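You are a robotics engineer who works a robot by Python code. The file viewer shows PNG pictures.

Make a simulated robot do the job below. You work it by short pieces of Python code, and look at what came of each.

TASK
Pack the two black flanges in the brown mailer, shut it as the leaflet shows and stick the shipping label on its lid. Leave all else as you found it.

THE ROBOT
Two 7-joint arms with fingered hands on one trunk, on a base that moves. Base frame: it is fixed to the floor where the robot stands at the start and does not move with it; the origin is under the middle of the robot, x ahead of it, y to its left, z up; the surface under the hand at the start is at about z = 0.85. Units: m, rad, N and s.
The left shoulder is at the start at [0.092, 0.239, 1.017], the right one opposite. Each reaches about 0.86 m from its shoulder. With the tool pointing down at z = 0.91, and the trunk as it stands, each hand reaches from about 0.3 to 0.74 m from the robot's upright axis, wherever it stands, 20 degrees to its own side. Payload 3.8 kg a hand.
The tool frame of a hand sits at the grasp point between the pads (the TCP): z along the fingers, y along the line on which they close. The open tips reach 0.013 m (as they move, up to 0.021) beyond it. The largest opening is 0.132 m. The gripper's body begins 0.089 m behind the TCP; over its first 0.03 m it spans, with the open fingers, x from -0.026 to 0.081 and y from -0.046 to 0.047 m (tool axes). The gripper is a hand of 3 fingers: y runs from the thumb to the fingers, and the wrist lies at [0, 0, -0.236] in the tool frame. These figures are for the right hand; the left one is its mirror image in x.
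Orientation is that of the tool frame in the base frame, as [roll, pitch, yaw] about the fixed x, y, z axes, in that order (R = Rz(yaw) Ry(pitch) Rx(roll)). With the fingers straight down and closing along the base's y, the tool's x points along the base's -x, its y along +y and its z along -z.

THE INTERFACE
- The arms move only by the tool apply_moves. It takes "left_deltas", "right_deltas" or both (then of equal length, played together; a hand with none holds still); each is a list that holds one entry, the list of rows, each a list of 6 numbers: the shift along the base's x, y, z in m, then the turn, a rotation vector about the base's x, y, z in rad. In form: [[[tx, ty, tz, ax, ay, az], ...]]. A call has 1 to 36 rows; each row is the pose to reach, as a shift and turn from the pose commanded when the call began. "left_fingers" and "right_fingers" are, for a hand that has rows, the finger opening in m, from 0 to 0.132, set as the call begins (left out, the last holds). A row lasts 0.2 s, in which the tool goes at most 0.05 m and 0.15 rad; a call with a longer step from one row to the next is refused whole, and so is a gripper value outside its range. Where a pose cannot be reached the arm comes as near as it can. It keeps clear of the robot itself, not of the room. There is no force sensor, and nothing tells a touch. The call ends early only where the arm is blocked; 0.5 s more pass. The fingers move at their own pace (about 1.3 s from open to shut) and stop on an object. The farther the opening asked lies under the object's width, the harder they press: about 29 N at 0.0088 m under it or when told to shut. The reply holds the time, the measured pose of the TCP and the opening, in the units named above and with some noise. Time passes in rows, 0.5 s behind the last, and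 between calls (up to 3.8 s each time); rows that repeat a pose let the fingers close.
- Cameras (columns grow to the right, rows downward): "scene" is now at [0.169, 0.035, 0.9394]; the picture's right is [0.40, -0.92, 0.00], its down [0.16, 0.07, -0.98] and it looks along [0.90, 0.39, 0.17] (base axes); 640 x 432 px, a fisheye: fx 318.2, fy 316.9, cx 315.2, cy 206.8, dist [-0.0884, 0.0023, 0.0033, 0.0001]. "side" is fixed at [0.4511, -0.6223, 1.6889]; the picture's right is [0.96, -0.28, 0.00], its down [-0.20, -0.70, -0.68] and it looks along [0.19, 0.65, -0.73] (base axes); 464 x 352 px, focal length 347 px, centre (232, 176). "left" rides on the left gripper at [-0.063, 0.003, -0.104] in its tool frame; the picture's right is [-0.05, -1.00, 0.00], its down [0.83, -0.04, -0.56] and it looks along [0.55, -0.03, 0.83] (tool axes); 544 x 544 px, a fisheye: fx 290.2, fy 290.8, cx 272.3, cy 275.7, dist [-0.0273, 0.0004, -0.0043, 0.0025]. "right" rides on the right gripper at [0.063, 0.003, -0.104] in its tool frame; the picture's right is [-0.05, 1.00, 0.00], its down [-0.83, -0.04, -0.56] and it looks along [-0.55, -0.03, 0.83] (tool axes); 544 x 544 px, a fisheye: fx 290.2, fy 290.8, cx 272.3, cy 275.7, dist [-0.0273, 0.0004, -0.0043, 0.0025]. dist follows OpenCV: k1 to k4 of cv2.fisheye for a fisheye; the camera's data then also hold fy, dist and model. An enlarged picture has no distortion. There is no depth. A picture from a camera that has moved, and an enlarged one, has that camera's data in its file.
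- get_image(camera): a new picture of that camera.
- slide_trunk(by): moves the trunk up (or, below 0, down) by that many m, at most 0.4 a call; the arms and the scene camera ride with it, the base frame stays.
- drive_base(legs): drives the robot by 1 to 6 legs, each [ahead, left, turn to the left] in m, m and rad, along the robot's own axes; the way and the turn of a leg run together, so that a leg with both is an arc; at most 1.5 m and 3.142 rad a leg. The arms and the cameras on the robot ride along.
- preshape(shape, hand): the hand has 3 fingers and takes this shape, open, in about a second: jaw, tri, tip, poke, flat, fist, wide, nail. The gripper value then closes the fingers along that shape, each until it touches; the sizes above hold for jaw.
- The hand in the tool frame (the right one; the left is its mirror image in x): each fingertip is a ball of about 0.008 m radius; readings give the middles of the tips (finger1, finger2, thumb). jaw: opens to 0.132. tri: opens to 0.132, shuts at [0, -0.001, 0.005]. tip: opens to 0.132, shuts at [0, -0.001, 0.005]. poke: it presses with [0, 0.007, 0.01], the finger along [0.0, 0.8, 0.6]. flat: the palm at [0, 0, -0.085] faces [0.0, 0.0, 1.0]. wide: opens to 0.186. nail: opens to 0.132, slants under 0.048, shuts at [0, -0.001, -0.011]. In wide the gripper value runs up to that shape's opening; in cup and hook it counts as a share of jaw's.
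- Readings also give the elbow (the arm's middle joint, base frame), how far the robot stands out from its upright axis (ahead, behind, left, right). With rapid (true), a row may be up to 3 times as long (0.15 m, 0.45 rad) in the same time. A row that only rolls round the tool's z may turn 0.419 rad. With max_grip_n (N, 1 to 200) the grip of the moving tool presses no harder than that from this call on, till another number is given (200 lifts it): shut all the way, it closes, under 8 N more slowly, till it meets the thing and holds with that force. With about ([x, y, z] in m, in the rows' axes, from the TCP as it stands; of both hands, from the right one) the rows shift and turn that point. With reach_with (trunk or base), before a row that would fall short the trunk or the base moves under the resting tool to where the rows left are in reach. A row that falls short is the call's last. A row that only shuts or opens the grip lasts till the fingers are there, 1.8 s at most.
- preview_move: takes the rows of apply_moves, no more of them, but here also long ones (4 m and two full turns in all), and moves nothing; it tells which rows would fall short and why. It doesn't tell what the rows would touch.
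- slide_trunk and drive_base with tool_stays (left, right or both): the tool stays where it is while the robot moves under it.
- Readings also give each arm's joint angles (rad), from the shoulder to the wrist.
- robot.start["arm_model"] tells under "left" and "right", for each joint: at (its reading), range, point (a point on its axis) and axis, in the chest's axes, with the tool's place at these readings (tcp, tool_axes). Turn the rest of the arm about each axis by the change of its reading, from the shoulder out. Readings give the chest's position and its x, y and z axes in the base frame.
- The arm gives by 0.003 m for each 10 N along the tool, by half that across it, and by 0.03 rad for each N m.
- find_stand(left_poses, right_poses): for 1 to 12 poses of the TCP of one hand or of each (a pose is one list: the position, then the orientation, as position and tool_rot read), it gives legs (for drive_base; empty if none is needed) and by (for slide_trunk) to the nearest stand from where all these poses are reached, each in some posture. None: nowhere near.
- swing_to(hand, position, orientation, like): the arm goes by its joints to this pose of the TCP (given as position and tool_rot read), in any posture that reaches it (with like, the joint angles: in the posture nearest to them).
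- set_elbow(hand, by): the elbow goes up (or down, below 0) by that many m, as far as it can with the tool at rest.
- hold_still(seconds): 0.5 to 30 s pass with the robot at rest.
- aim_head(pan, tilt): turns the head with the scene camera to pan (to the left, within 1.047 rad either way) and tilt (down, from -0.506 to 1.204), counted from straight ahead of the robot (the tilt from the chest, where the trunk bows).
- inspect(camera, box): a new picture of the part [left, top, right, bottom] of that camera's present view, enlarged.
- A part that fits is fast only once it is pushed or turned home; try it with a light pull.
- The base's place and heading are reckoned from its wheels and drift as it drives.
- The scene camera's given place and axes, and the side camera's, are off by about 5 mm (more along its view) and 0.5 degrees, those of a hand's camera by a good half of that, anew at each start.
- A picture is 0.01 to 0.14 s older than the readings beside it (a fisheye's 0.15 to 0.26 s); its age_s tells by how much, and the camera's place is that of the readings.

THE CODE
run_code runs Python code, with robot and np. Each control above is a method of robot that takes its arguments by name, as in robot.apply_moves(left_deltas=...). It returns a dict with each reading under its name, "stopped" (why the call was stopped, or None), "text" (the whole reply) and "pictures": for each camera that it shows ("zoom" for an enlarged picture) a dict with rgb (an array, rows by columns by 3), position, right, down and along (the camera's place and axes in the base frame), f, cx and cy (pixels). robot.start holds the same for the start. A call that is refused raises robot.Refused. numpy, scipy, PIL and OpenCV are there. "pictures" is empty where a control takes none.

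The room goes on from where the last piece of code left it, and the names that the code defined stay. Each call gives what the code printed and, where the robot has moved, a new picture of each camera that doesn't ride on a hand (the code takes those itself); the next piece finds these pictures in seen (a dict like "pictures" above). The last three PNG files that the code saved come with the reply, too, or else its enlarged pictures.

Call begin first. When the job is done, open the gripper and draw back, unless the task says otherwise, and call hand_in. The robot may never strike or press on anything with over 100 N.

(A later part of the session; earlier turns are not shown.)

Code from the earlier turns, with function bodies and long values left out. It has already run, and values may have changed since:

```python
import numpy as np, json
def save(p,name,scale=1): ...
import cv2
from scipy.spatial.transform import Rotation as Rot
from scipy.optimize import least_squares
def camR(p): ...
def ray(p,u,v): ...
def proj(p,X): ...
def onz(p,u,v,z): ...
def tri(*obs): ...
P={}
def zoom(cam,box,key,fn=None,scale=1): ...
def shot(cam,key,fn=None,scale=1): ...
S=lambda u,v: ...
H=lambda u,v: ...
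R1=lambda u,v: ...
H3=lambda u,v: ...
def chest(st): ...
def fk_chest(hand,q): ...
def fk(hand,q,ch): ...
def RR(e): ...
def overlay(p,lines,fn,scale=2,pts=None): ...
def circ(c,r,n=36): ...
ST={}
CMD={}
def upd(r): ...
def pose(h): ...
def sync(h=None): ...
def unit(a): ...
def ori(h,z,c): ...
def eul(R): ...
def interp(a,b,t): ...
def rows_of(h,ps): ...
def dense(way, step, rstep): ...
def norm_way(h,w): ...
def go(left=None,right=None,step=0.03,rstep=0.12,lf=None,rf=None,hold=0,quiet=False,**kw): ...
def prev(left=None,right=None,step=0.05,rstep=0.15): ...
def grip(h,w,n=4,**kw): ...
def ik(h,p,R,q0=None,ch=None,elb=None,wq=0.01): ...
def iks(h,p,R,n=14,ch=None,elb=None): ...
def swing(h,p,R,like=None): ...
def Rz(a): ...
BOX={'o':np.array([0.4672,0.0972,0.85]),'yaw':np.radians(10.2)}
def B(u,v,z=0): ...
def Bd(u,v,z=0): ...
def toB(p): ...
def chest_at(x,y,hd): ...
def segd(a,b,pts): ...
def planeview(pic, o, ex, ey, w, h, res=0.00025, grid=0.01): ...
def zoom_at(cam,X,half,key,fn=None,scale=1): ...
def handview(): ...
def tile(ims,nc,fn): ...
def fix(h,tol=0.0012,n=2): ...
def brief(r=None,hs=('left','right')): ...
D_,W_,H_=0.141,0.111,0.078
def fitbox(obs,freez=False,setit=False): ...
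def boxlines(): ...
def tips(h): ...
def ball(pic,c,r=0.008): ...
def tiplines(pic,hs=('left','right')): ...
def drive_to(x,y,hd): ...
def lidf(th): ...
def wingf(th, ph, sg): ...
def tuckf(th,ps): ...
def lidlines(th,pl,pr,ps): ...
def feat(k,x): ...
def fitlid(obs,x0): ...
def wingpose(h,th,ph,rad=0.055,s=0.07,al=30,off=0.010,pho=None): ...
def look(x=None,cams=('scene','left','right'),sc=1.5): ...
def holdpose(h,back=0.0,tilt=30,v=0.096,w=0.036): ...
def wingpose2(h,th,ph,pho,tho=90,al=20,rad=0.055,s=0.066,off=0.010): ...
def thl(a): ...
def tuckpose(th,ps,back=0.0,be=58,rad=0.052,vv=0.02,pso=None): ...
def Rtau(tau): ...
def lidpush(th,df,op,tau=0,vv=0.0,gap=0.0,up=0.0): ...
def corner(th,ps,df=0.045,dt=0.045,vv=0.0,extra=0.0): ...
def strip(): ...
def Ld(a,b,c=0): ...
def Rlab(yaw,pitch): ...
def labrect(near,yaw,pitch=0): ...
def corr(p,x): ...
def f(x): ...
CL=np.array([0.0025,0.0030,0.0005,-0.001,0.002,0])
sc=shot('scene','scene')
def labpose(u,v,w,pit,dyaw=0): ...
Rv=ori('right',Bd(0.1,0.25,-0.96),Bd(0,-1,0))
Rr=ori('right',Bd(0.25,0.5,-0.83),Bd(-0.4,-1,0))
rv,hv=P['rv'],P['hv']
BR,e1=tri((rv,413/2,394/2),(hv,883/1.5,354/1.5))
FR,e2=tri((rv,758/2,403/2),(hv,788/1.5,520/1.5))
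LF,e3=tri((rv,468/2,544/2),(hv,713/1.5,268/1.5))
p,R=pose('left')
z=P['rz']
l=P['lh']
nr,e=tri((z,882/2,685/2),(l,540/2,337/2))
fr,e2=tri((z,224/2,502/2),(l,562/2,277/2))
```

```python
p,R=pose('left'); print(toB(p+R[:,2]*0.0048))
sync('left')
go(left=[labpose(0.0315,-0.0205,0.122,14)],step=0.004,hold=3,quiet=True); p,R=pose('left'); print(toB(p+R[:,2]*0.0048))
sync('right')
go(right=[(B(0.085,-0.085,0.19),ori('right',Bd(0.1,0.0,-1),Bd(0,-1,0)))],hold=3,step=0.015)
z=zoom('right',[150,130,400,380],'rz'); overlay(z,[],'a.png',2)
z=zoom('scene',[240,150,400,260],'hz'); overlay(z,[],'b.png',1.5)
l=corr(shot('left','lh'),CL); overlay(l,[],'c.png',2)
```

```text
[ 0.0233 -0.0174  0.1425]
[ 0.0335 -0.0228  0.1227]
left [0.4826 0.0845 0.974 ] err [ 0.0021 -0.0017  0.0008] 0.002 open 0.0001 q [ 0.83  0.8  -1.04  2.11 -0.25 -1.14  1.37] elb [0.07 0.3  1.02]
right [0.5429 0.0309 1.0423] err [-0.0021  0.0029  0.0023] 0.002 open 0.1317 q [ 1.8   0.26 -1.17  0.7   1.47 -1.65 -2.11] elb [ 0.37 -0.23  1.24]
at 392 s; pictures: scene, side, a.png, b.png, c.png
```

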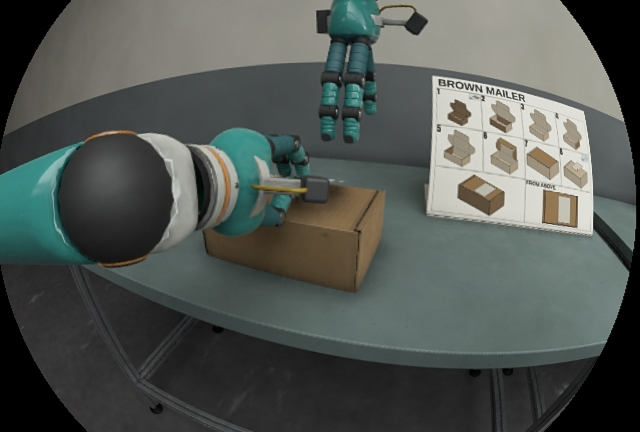

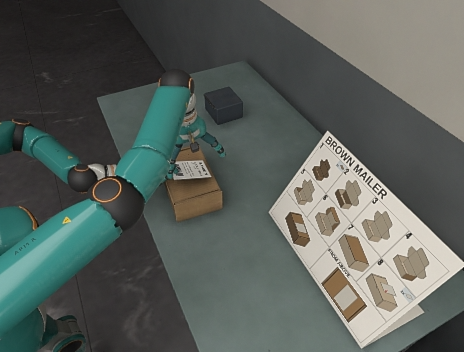

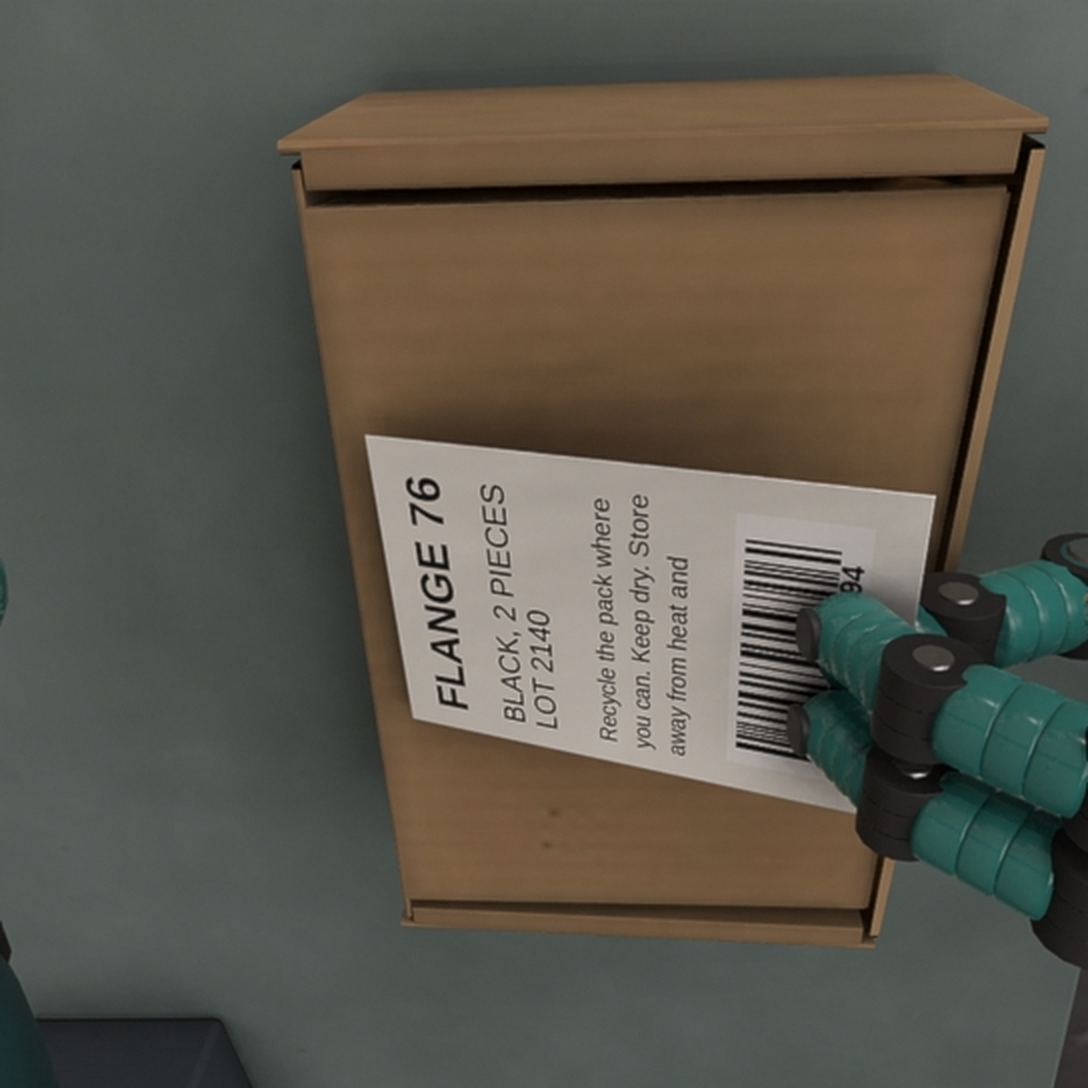

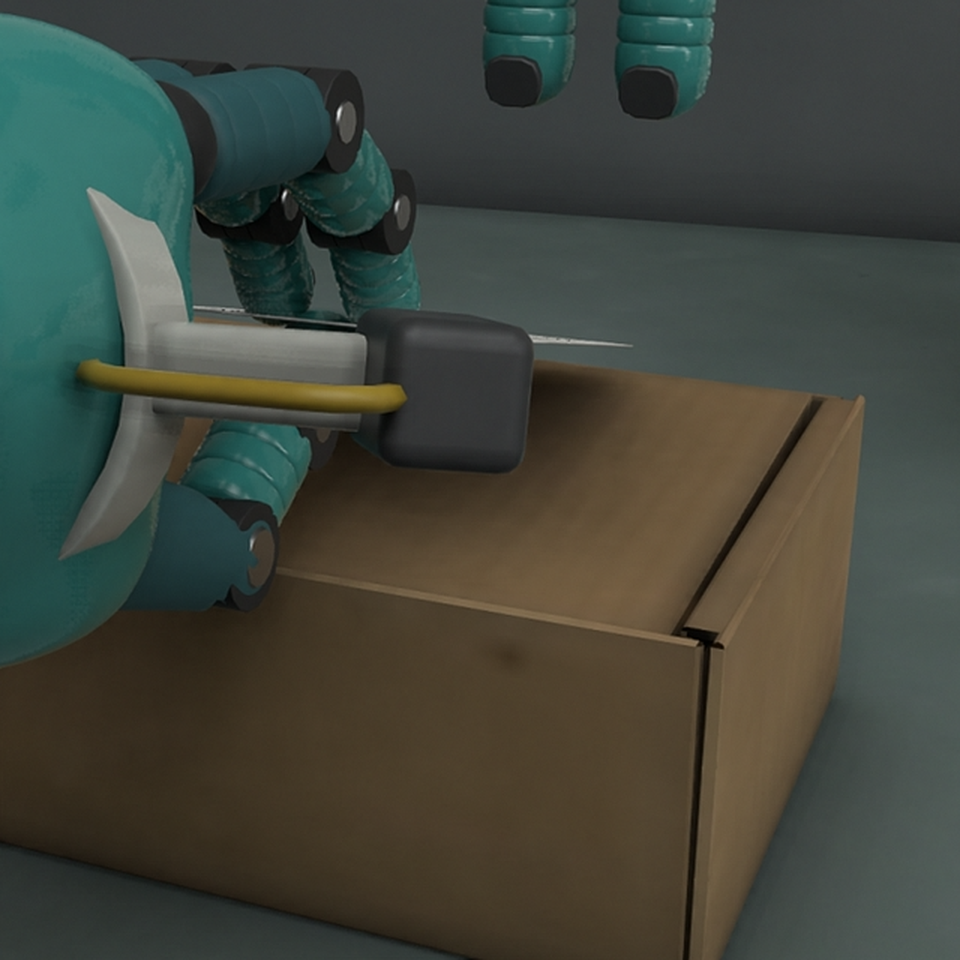

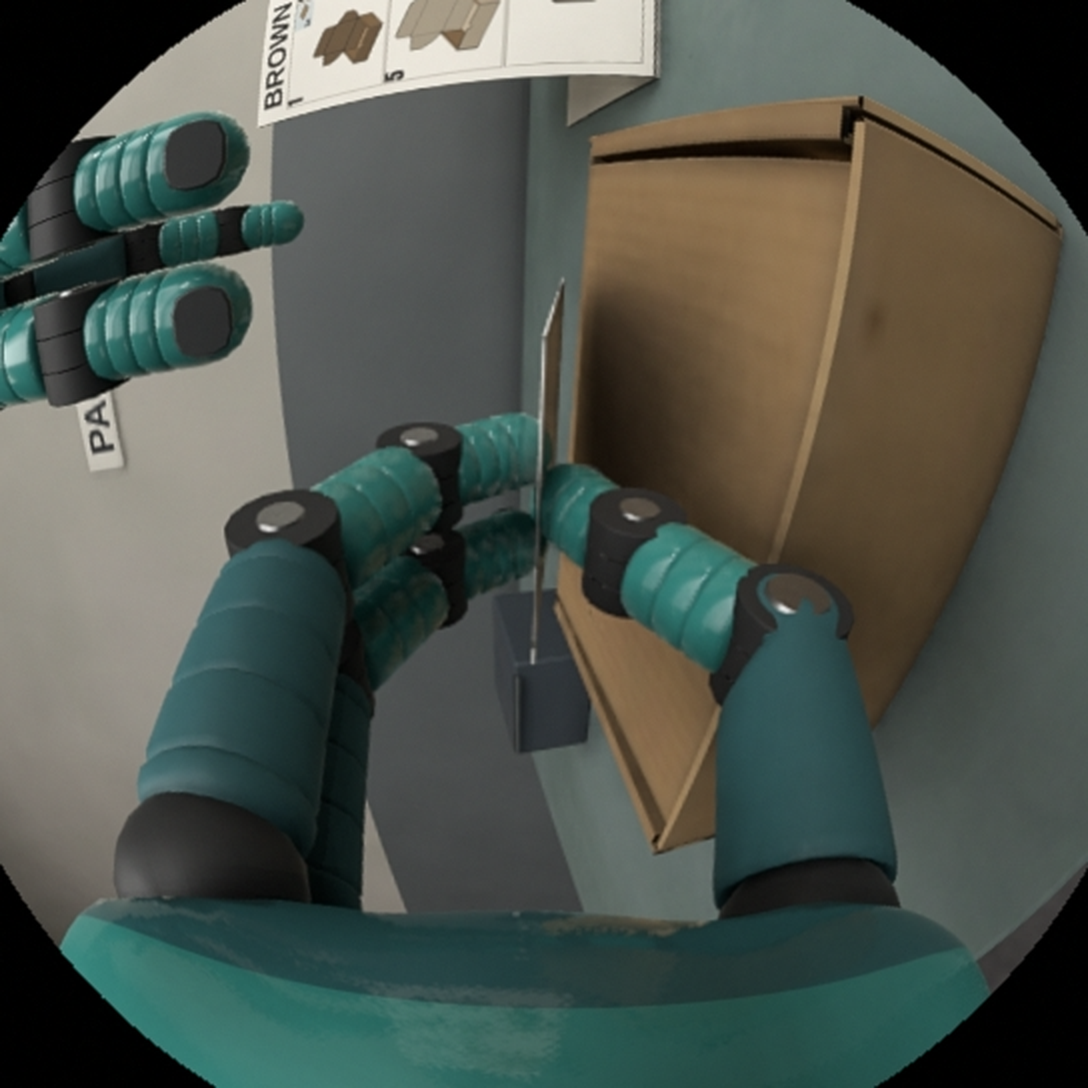

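```python
z=P['rz']; hz=P['hz']
DD=0.143
def boxcam(p,pts3,uv):
    # refine camera pose so the box model fits; returns corrected picture dict
    def f(x): return np.r_[(proj(corr(p,x),[B(*q) for q in pts3])-np.array(uv)).ravel(),x[:3]/0.01,x[3:]/0.01]
    s=least_squares(f,np.zeros(6)); print('cam corr',s.x,'res',s.fun[:-6].round(1)); return corr(p,s.x)
zc=boxcam(z,[(DD,-W_,.079),(0,-W_,.079),(0,W_,.079),(DD,W_,.079),(DD,-W_,0),(0,-W_,0)],np.array([(277,147),(1048,124),(876,946),(401,923),(358,95),(950,74)])/2)
def f(x):
    c=B(*x[:3]); Rm=Rz(BOX['yaw']+x[3])@Rot.from_euler('y',x[4]).as_matrix()@Rot.from_euler('x',x[5]).as_matrix()
    K=[c+Rm@np.array(k) for k in [(0,-.0385,0),(0,.0385,0),(-.1153,-.0385,0)]]
    return np.r_[(proj(zc,K)-np.array([(365,434),(413,717),(937,496)])/2).ravel(),x[5]/0.03,(x[4]-0.31)/0.03]
s=least_squares(f,[0.13,-0.02,0.09,0,0.3,0]); print('far mid',s.x[:3],np.degrees(s.x[3:]),s.fun.round(2))
print('tri far right',toB(tri((z,365/2,434/2),(hz,632/1.5,345/1.5))[0]),'BR',toB(tri((z,277/2,147/2),(hz,864/1.5,397/1.5))[0]),'FR',toB(tri((z,1048/2,124/2),(hz,722/1.5,646/1.5))[0]))
```

```text
cam corr [-0.0036  0.0003  0.0005 -0.0075  0.0132 -0.0034] res [-1.2  0.7  0.2  0.  -1.   0.2  0.7  1.4  3.4 -1.  -1.8 -1.1]
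far mid [ 0.1292 -0.018   0.0888] [ 1.4892 17.5467 -0.2869] [ 0.01 -0.11  0.05  0.1  -0.04  0.02 -0.17 -0.13]
tri far right [ 0.1296 -0.0574  0.0879] BR [ 0.1415 -0.1129  0.078 ] FR [-0.0011 -0.1117  0.079 ]
at 392 s; pictures: none, as the robot has not moved
```

```python
sync('right')
go(right=[(B(0.11,-0.09,0.19),Rr)],step=0.015,quiet=True)
upd(robot.preshape(shape='flat',hand='right')); sync('right'); grip('right',0.0,n=5,quiet=True); print(ST['right_fingertips'])
T1=np.array(ST['right_fingertips'][0])
def rpress(u,v,w,R=None):
    R=Rr if R is None else R
    return B(u,v,w+0.008)-R@T1,R     # w = height of the underside of finger 1's tip
go(right=[rpress(0.121,-0.021,0.115)],step=0.012,hold=1,quiet=True); fix('right')
# left: relative to its measured pose
p,R=pose('left'); pin=toB(p+R[:,2]*0.0048); print(pin); sync('left')
go(left=[labpose(pin[0]+0.001,pin[1],pin[2]-0.003,15.5,dyaw=-1.2)],step=0.002,rstep=0.02,hold=2,quiet=True)
p,R=pose('left'); print(toB(p+R[:,2]*0.0048)); brief()
shot('right','right','a.png',2); shot('left','left','b.png',2); zoom('scene',[240,150,400,260],'hz','c.png',1.5)
```

```text
[[0.0123, 0.0243, 0.0152], [-0.0115, 0.0248, 0.0157], [0.0001, 0.0228, 0.0008]]
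[ 0.0335 -0.0226  0.1228]
[ 0.0337 -0.0219  0.1185]
left [0.4829 0.0851 0.9698] err [-0.0008  0.0006 -0.0013] 0.002 open 0.0001 q [ 0.84  0.82 -1.03  2.1  -0.2  -1.11  1.35] elb [0.07 0.3  1.03]
right [0.5976 0.0905 0.9923] err [ 0.0006 -0.0002 -0.0015] 0.007 open 0.0001 q [ 1.53  0.38 -1.03  0.9   1.39 -1.08 -1.78] elb [ 0.4  -0.29  1.16]
at 402 s; pictures: scene, side, a.png, b.png, c.png
```

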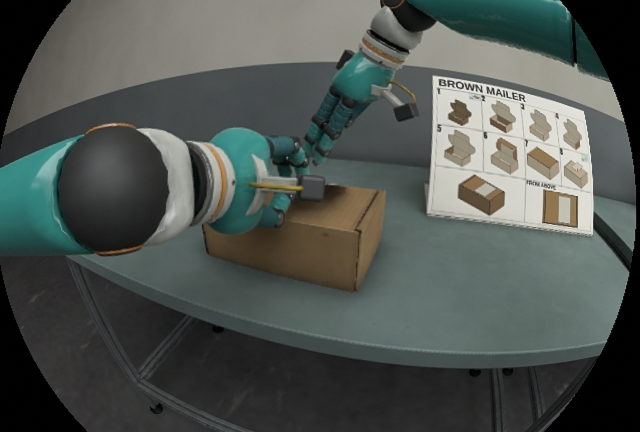

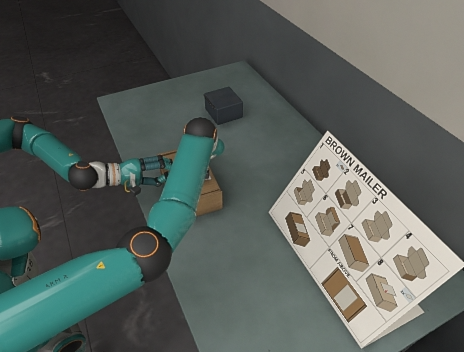

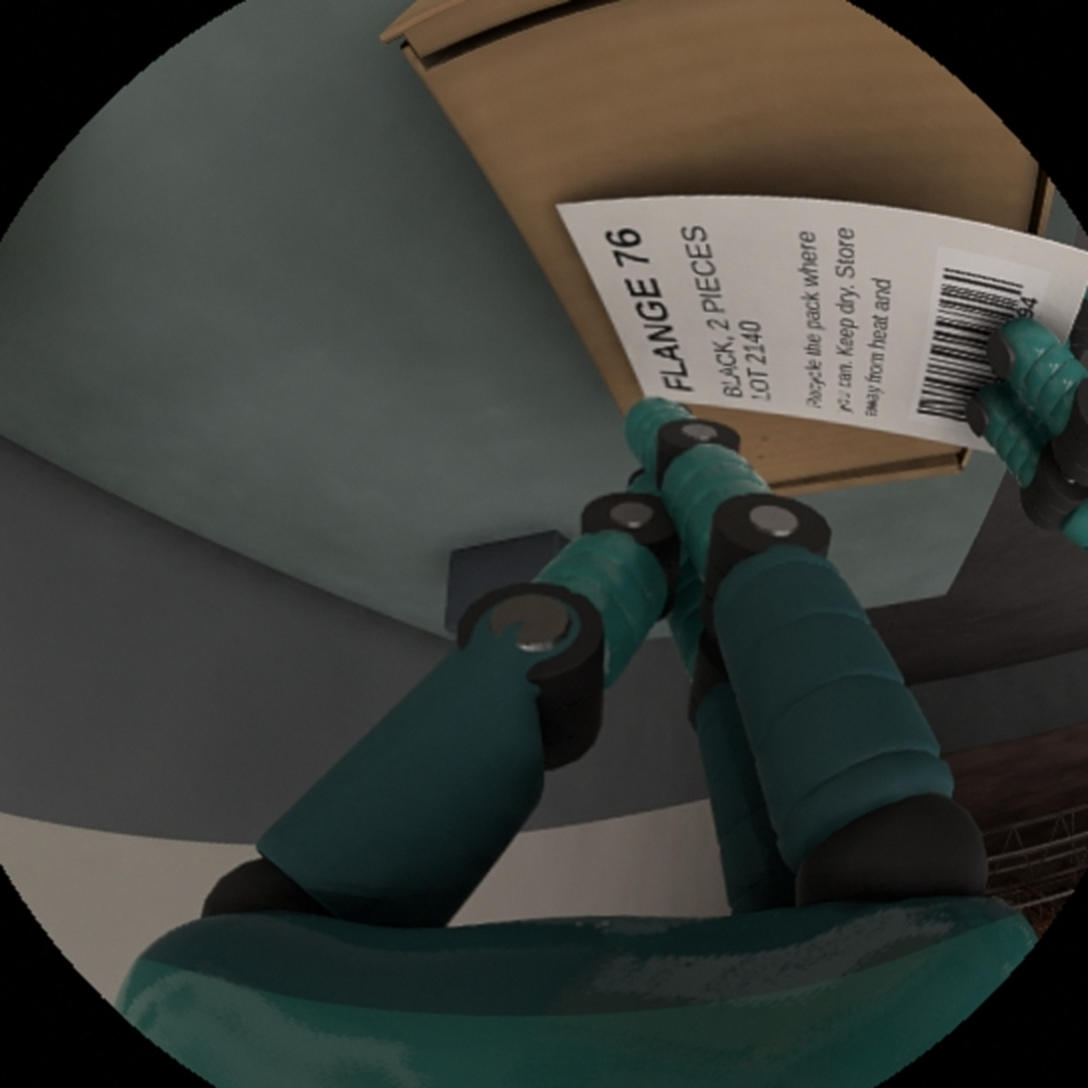

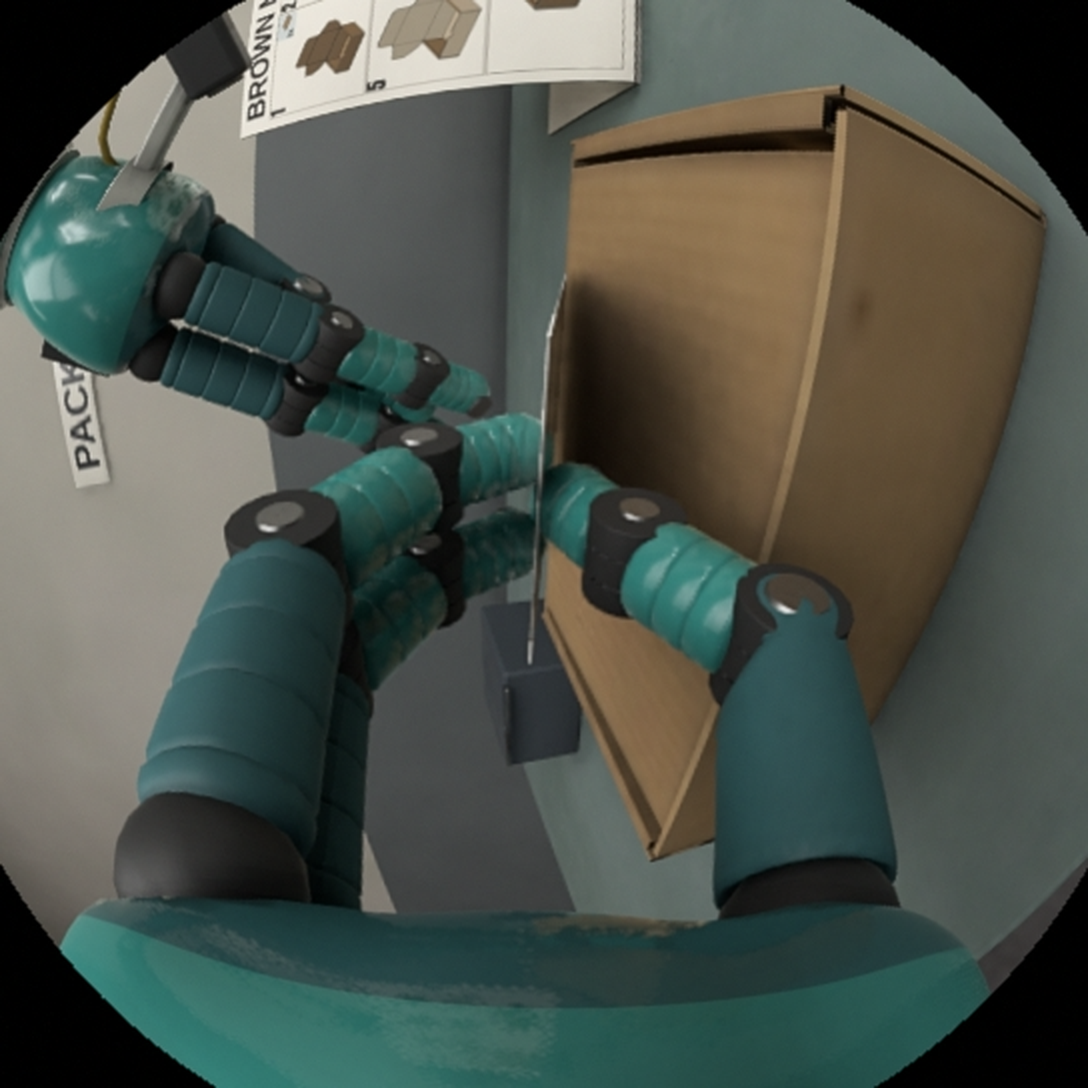

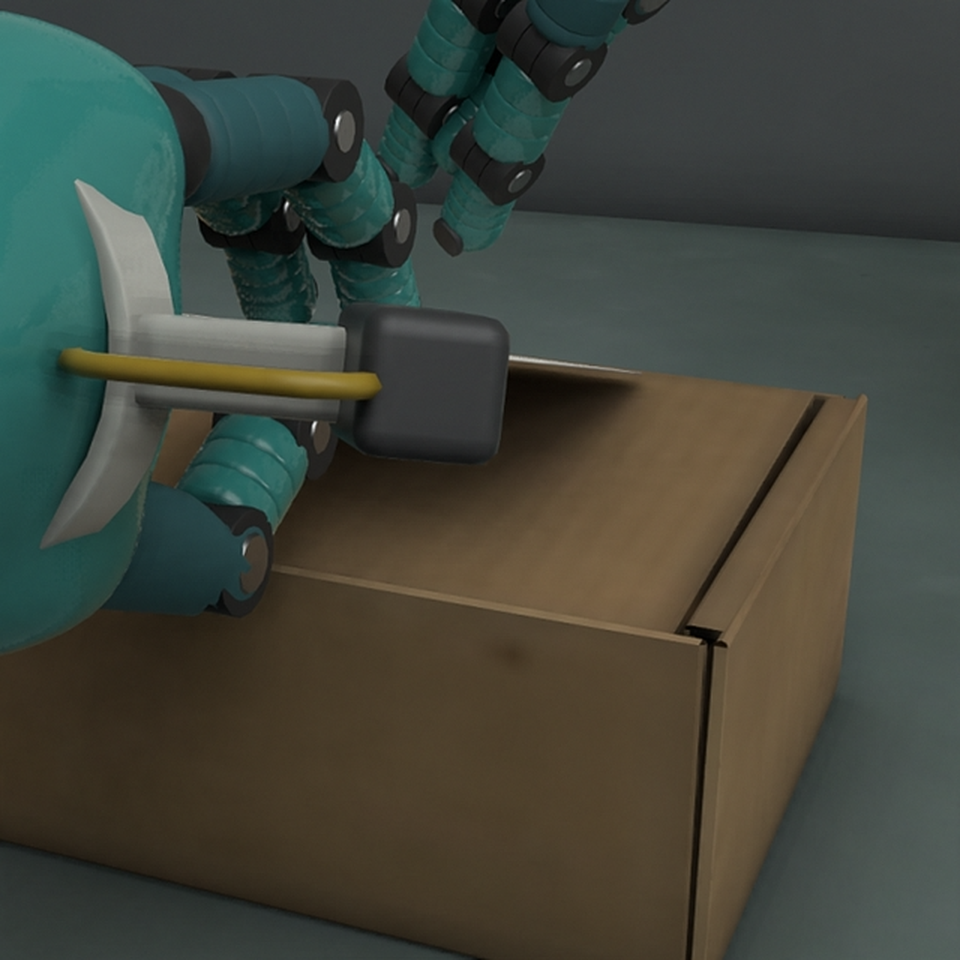

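```python
r_=P['right']
print('BR',toB(onz(r_,380/2,38/2,0.929)),'far right',toB(onz(r_,556/2,205/2,0.931)),'far edge pt',toB(onz(r_,643/2,395/2,0.932)),'back edge',toB(onz(r_,520/2,230/2,0.929)),toB(onz(r_,621/2,412/2,0.929)))
print('tri',toB(tri((r_,556/2,205/2),(P['hz'],640/1.5,372/1.5))[0]),toB(tri((r_,380/2,38/2),(P['hz'],866/1.5,396/1.5))[0]))
```

```text
BR [ 0.1411 -0.1142  0.079 ] far right [ 0.1285 -0.0604  0.081 ] far edge pt [0.1307 0.0143 0.082 ] back edge [ 0.1398 -0.0556  0.079 ] [0.1412 0.0249 0.079 ]
tri [ 0.1285 -0.0598  0.0813] [ 0.1414 -0.1135  0.0781]
at 402 s; pictures: none, as the robot has not moved
```

```python
p,R=CMD['left']
go(left=[(p+Bd(0,-0.0008,-0.0035),R)],step=0.001,hold=1,quiet=True); p,R=pose('left'); print(toB(p+R[:,2]*0.0048))
go(right=[rpress(0.120,-0.021,0.092)],step=0.005,hold=1,quiet=True); fix('right')
for w in (0.087,0.084,0.081,0.079,0.077,0.075,0.073):
    go(right=[rpress(0.120,-0.021,w)],step=0.002,hold=1,quiet=True)
    t=toB(tips('right')[0]); print(w,t-[0,0,0.008],(pose('right')[0]-CMD['right'][0]),ST['right_fingertips'][0])
    if t[2]-0.008-w>0.0028: break
shot('right','right','a.png',2); shot('left','left','b.png',2); zoom('scene',[240,150,400,260],'hz','c.png',1.5)
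```

```text
[ 0.0334 -0.0228  0.1159]
0.087 [ 0.1219 -0.0209  0.0882] [0.0019 0.0001 0.0012] [0.0123, 0.0243, 0.0152]
0.084 [ 0.1244 -0.0211  0.0869] [ 0.0032 -0.0003  0.0035] [0.012, 0.0233, 0.0162]
at 408 s; pictures: scene, side, a.png, b.png, c.png
```

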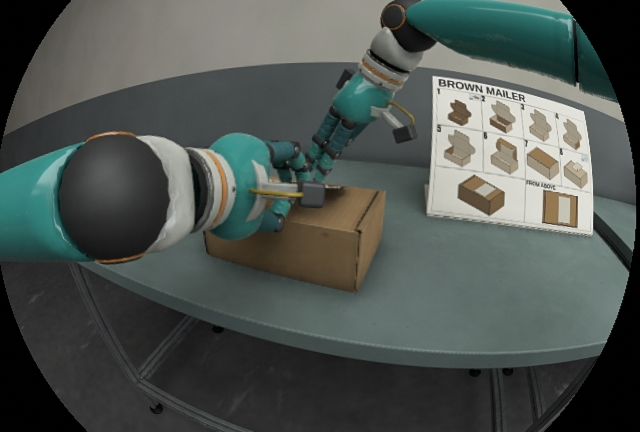

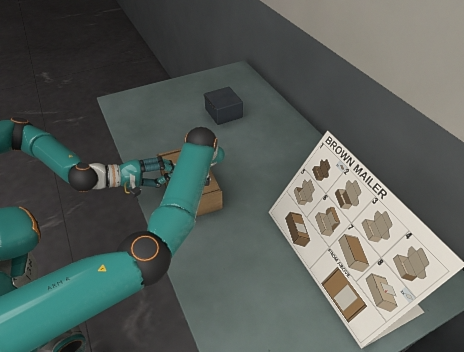

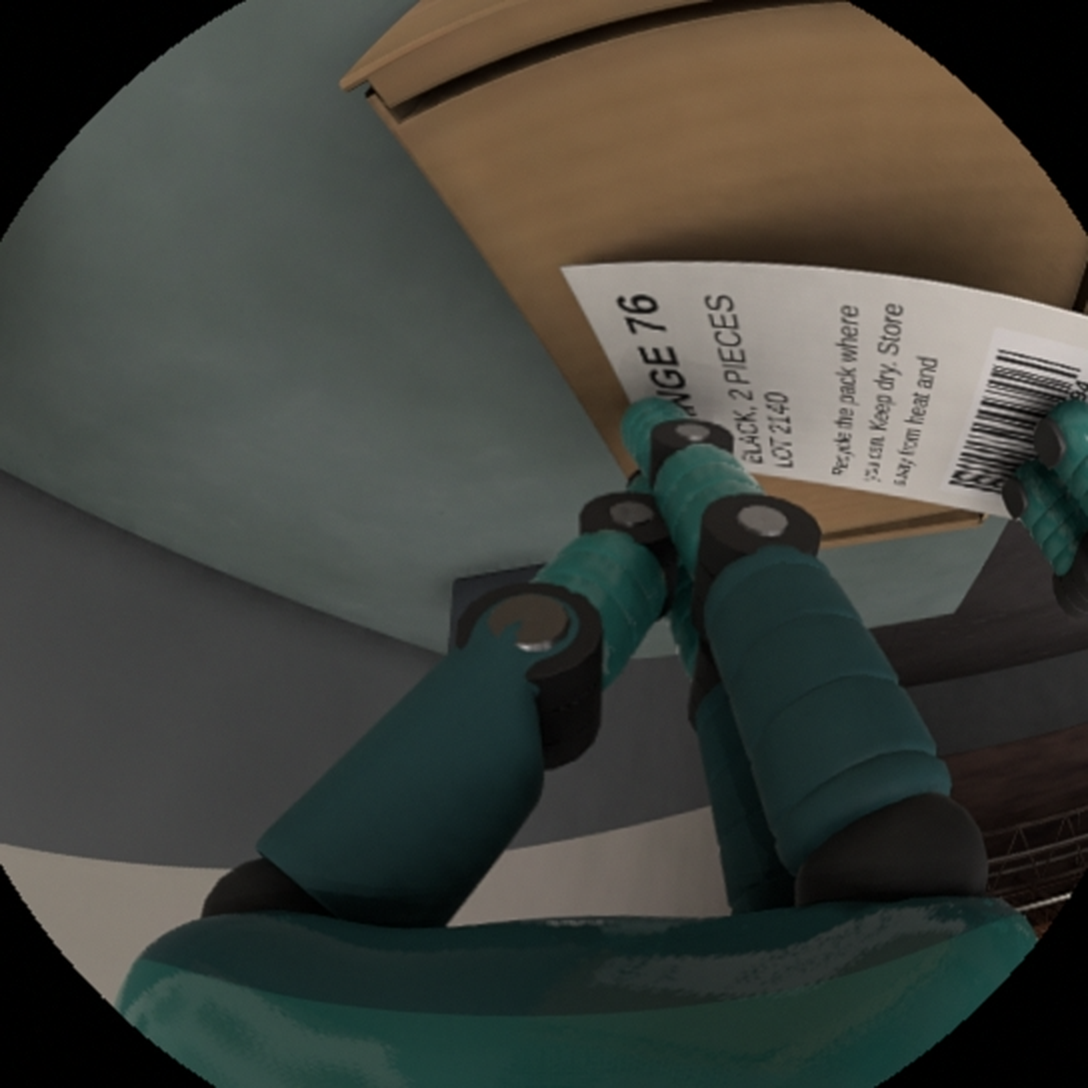

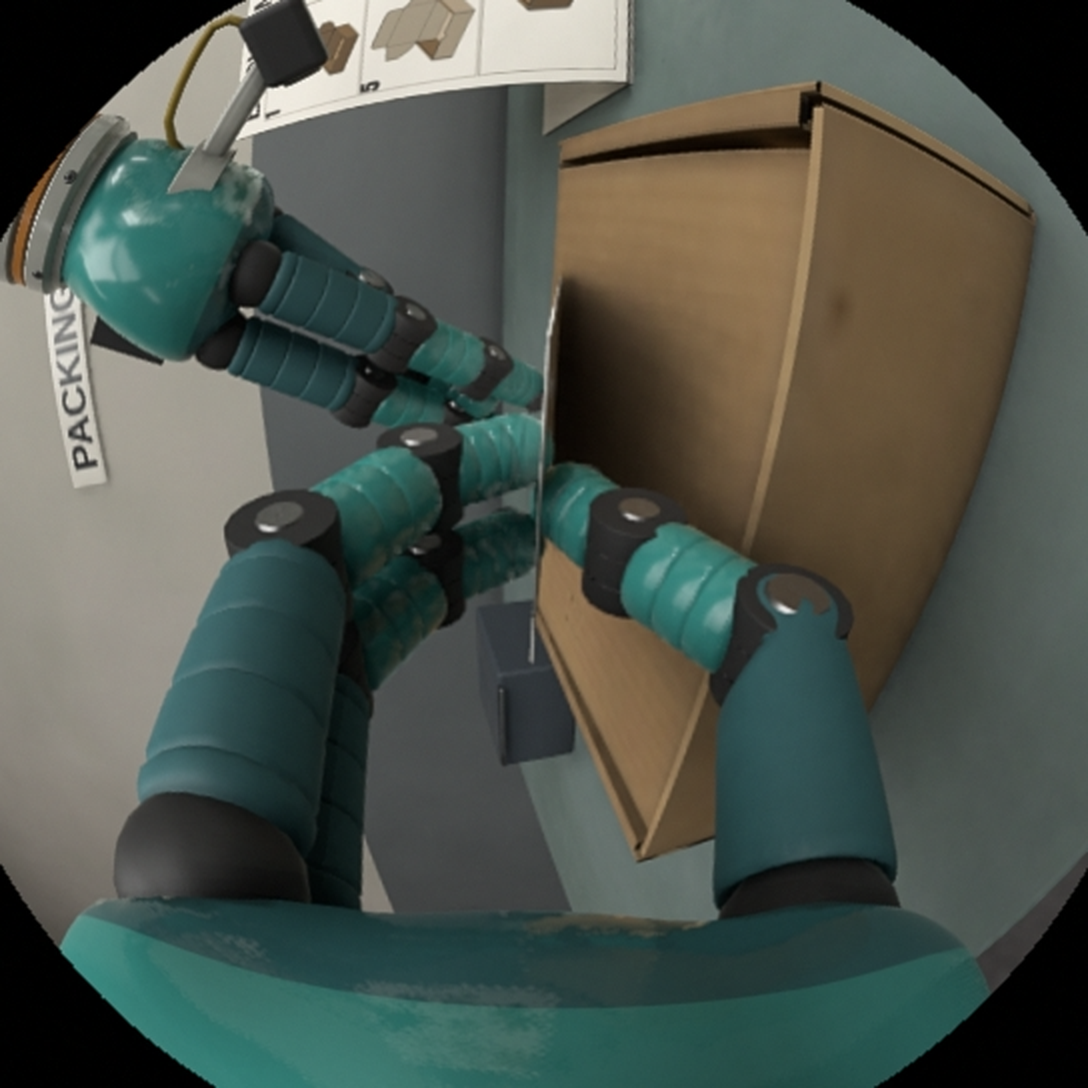

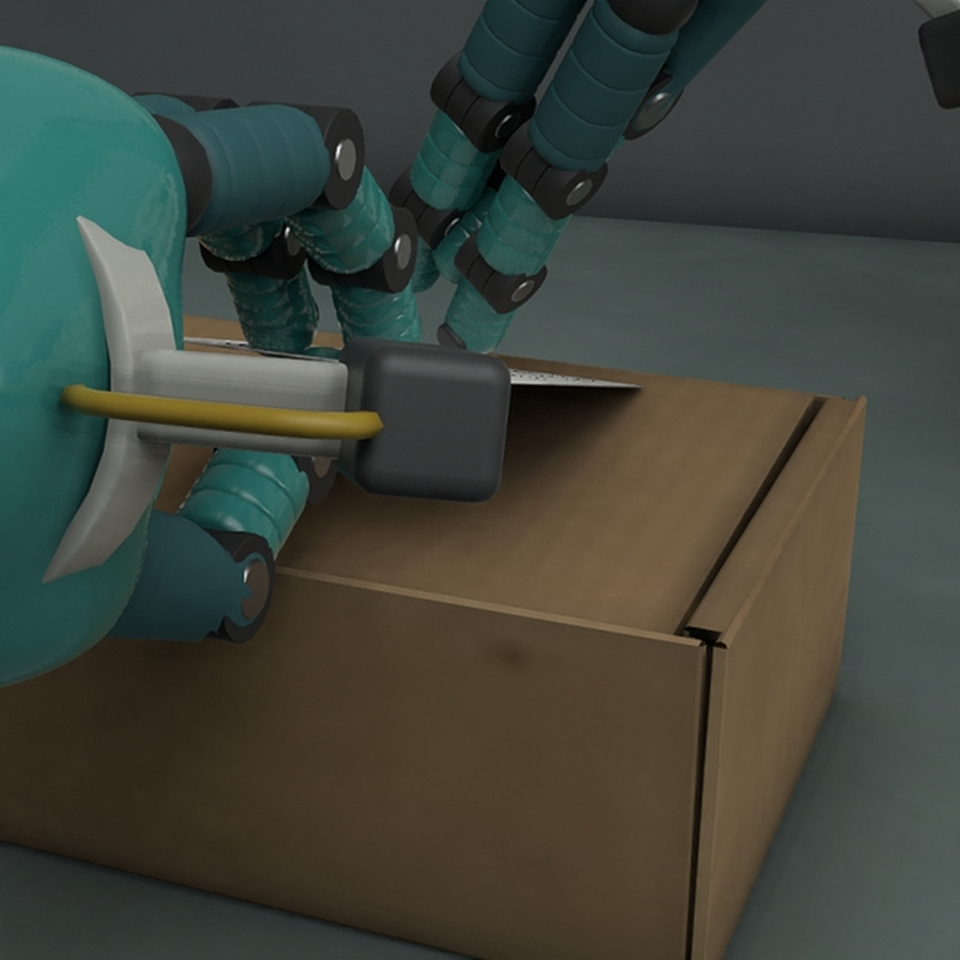

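```python
p,R=CMD['left']
go(left=[(p+[0,0,0.002],R)],lf=0.005,step=0.002,hold=4,quiet=True); print(ST['left_fingertips'],ST['left_opening'])
shot('left','left','a.png',1.5)
go(left=[(p+[0,0,0.002]+Bd(-0.035,0,0.002),R)],step=0.003,hold=3,quiet=True); brief()
shot('left','left','b.png',1.5); shot('right','right','c.png',1.5)
```

```text
[[-0.0115, 0.0095, 0.0047], [0.0116, 0.0086, 0.0049], [-0.0005, -0.0103, 0.0022]] 0.0057
left [0.4482 0.0815 0.9712] err [-0.0008  0.0014 -0.0004] 0.002 open 0.0061 q [ 0.78  0.86 -1.04  2.22 -0.24 -1.18  1.36] elb [0.05 0.31 1.03]
right [0.5968 0.0919 0.9625] err [ 0.0008  0.0013 -0.0003] 0.004 open 0.0001 q [ 1.49  0.35 -1.04  0.89  1.36 -1.04 -1.78] elb [ 0.39 -0.29  1.15]
at 413 s; pictures: scene, side, a.png, b.png, c.png
```

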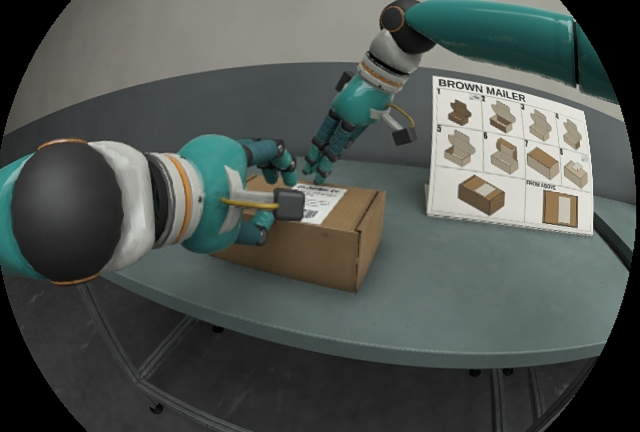

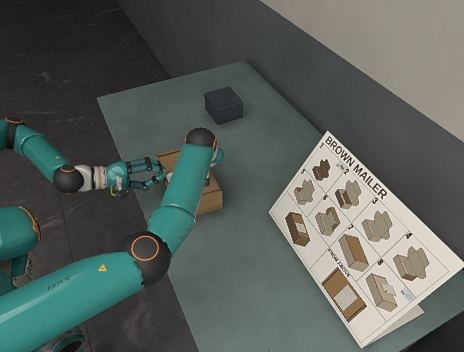

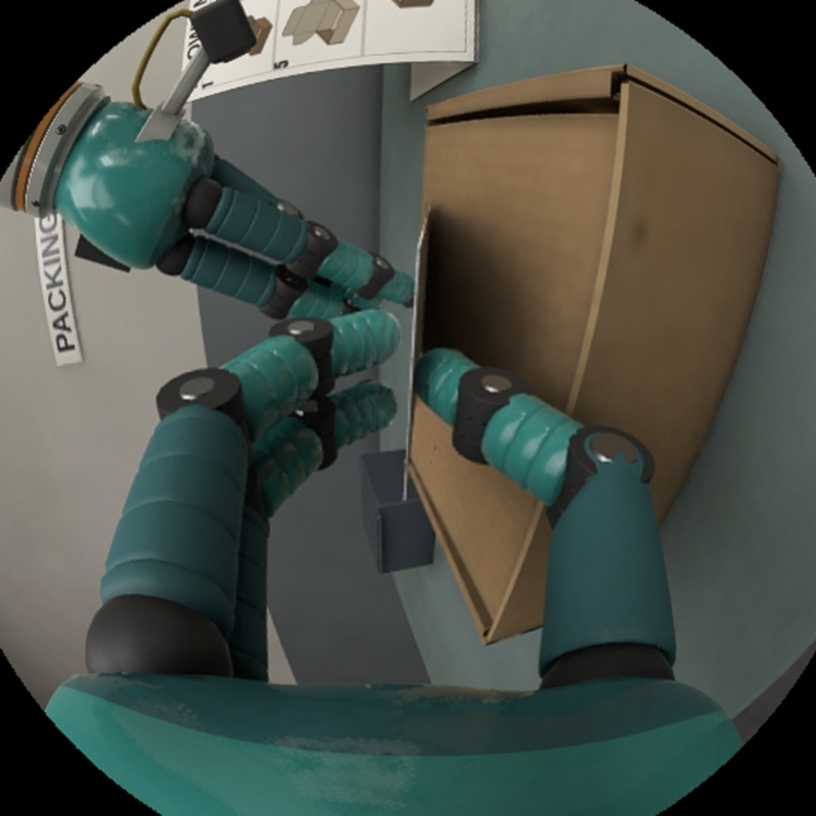

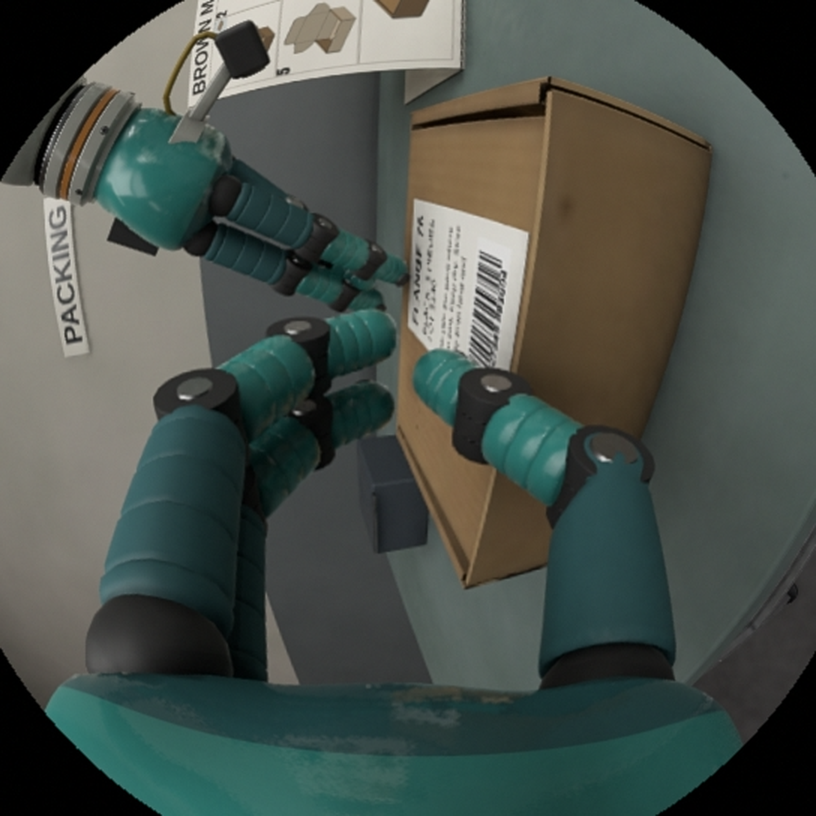

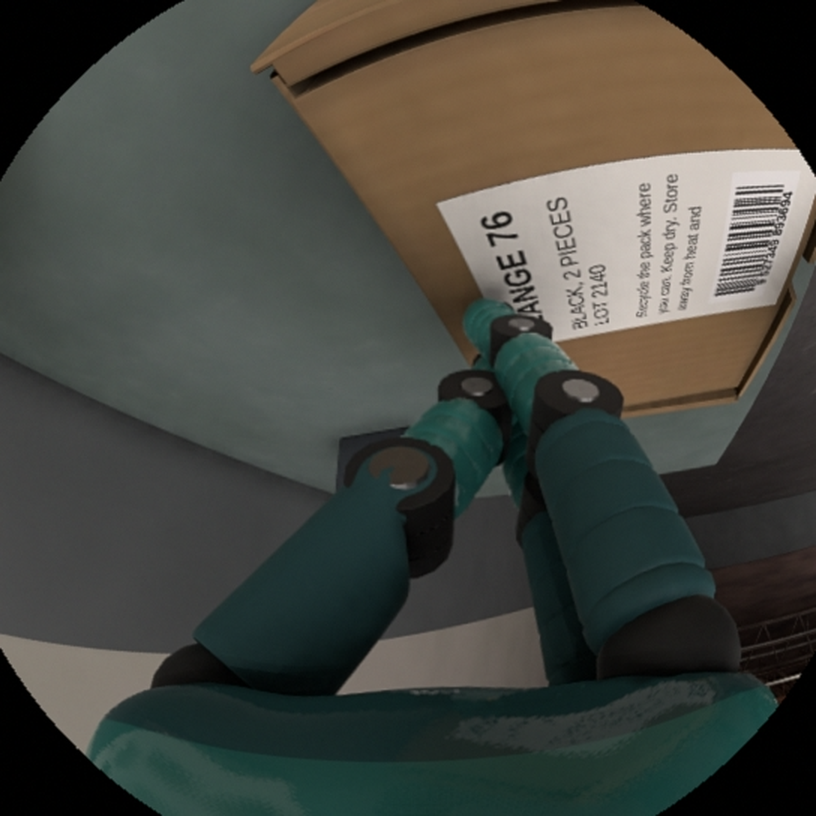

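```python
p,R=CMD['left']
go(left=[(p+Bd(-0.02,0.03,0.04),R),(p+Bd(-0.02,0.22,0.09),R)],step=0.02,quiet=True)
go(right=[rpress(0.120,-0.021,0.12)],step=0.006,quiet=True)
Rtop=ori('right',Bd(0.1,0.0,-1),Bd(0,-1,0))
go(right=[(B(0.085,-0.085,0.19),Rtop)],hold=3,step=0.015,rf=0.13,quiet=True)
z=zoom('right',[150,130,400,380],'rz'); overlay(z,[],'a.png',2)
z=zoom('scene',[190,150,400,300],'hz'); overlay(z,[],'b.png',1.5)
```

```text
at 420 s; pictures: scene, side, a.png, b.png
```

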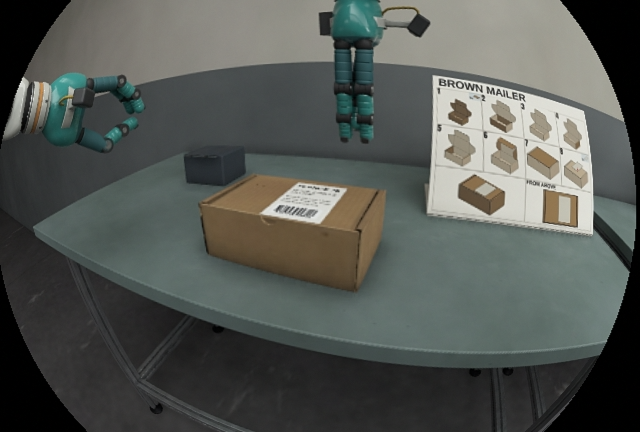

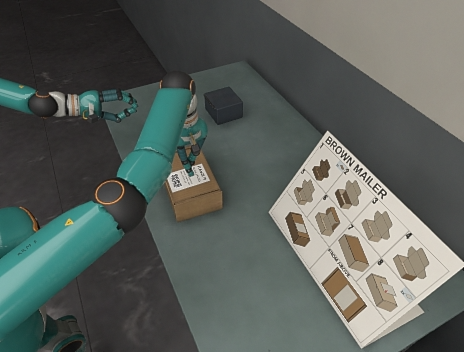

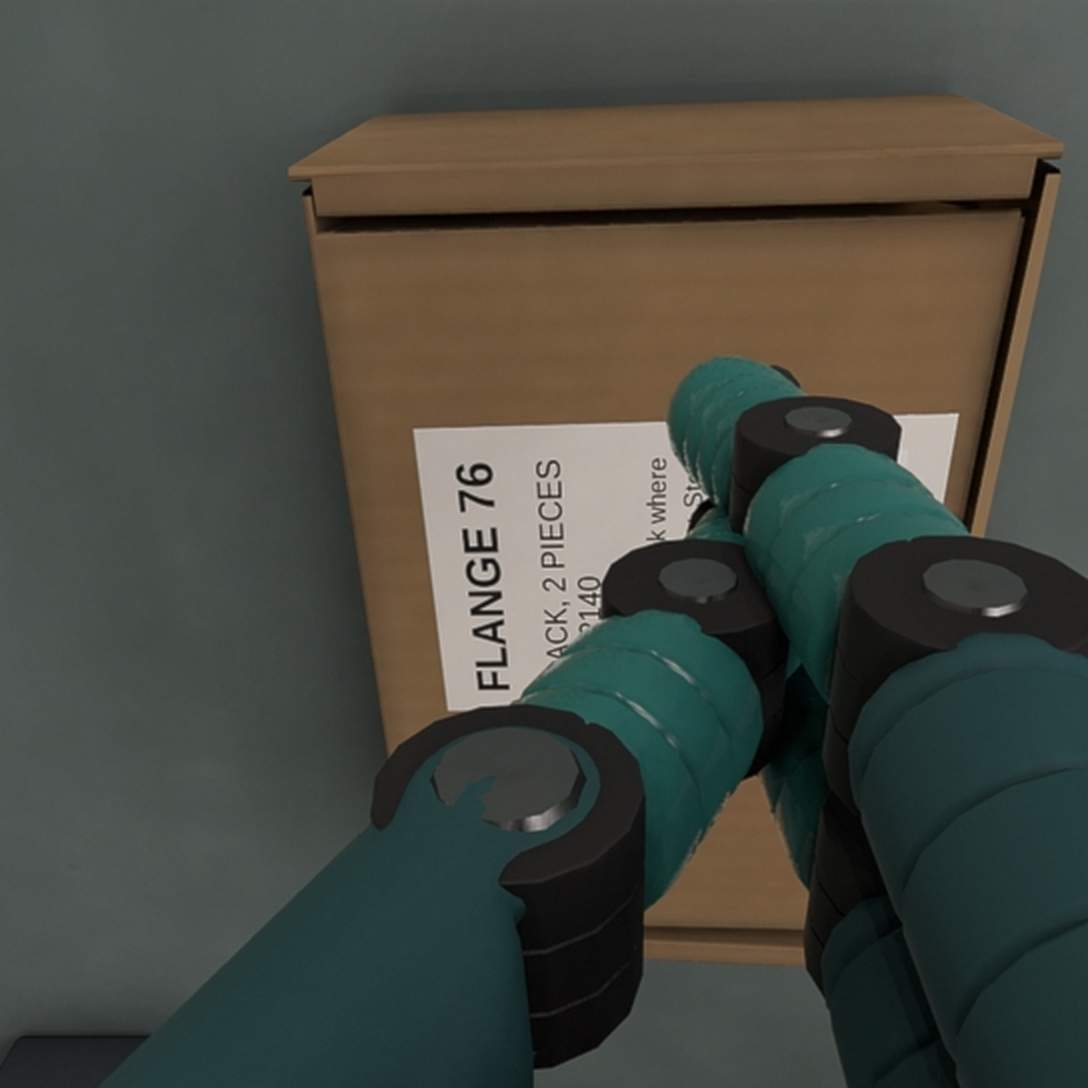

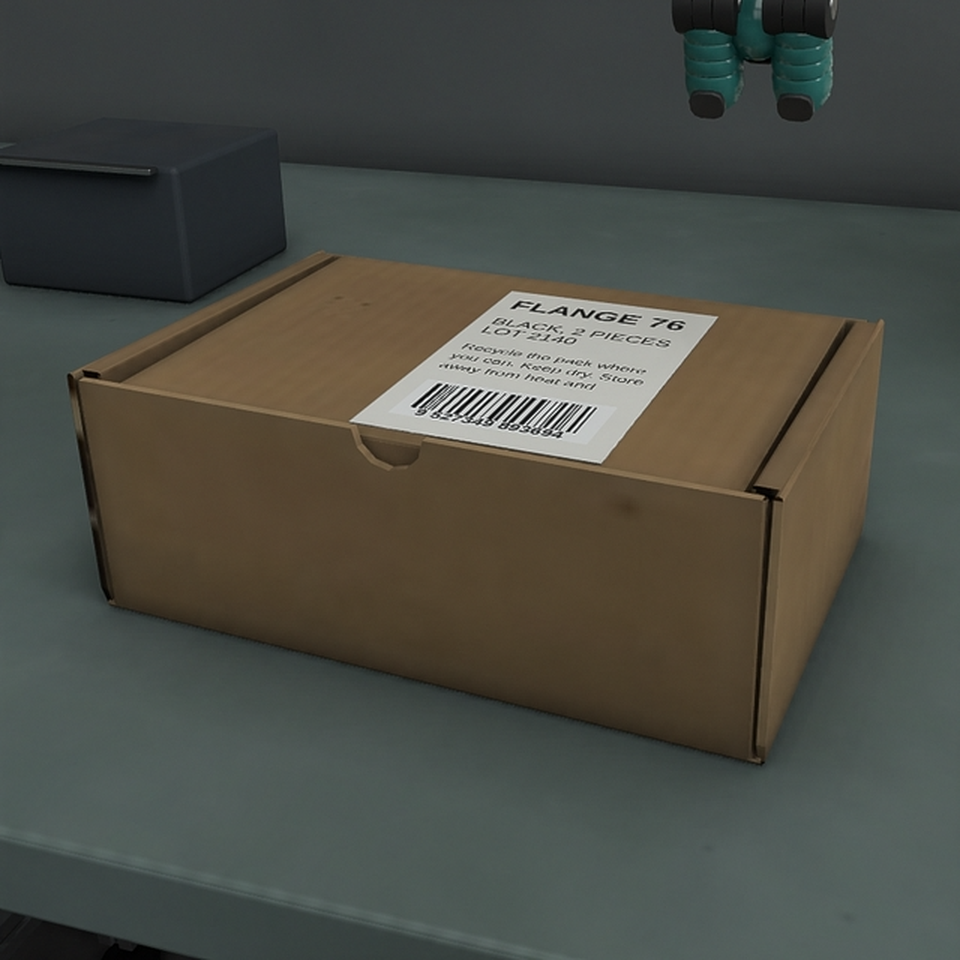

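```python
upd(robot.preshape(shape='jaw',hand='right')); sync('right'); grip('right',0.132,n=4,quiet=True)
z=zoom('right',[150,130,400,380],'rz'); overlay(z,[],'a.png',2)
def labcorners(z):
    im=np.asarray(z['rgb']).astype(float); g=im.min(2); m=(g>0.72*np.percentile(g,97)).astype(np.uint8)
    m=cv2.morphologyEx(m,cv2.MORPH_CLOSE,np.ones((9,9),np.uint8))
    cs,_=cv2.findContours(m,cv2.RETR_EXTERNAL,cv2.CHAIN_APPROX_NONE); c=max(cs,key=cv2.contourArea)
    return cv2.approxPolyDP(cv2.convexHull(c),8,True).reshape(-1,2)+0.5
print(labcorners(z)*2)
```

```text
[[959. 415.]
 [907. 709.]
 [449. 709.]
 [415. 431.]]
at 422 s; pictures: scene, side, a.png
```

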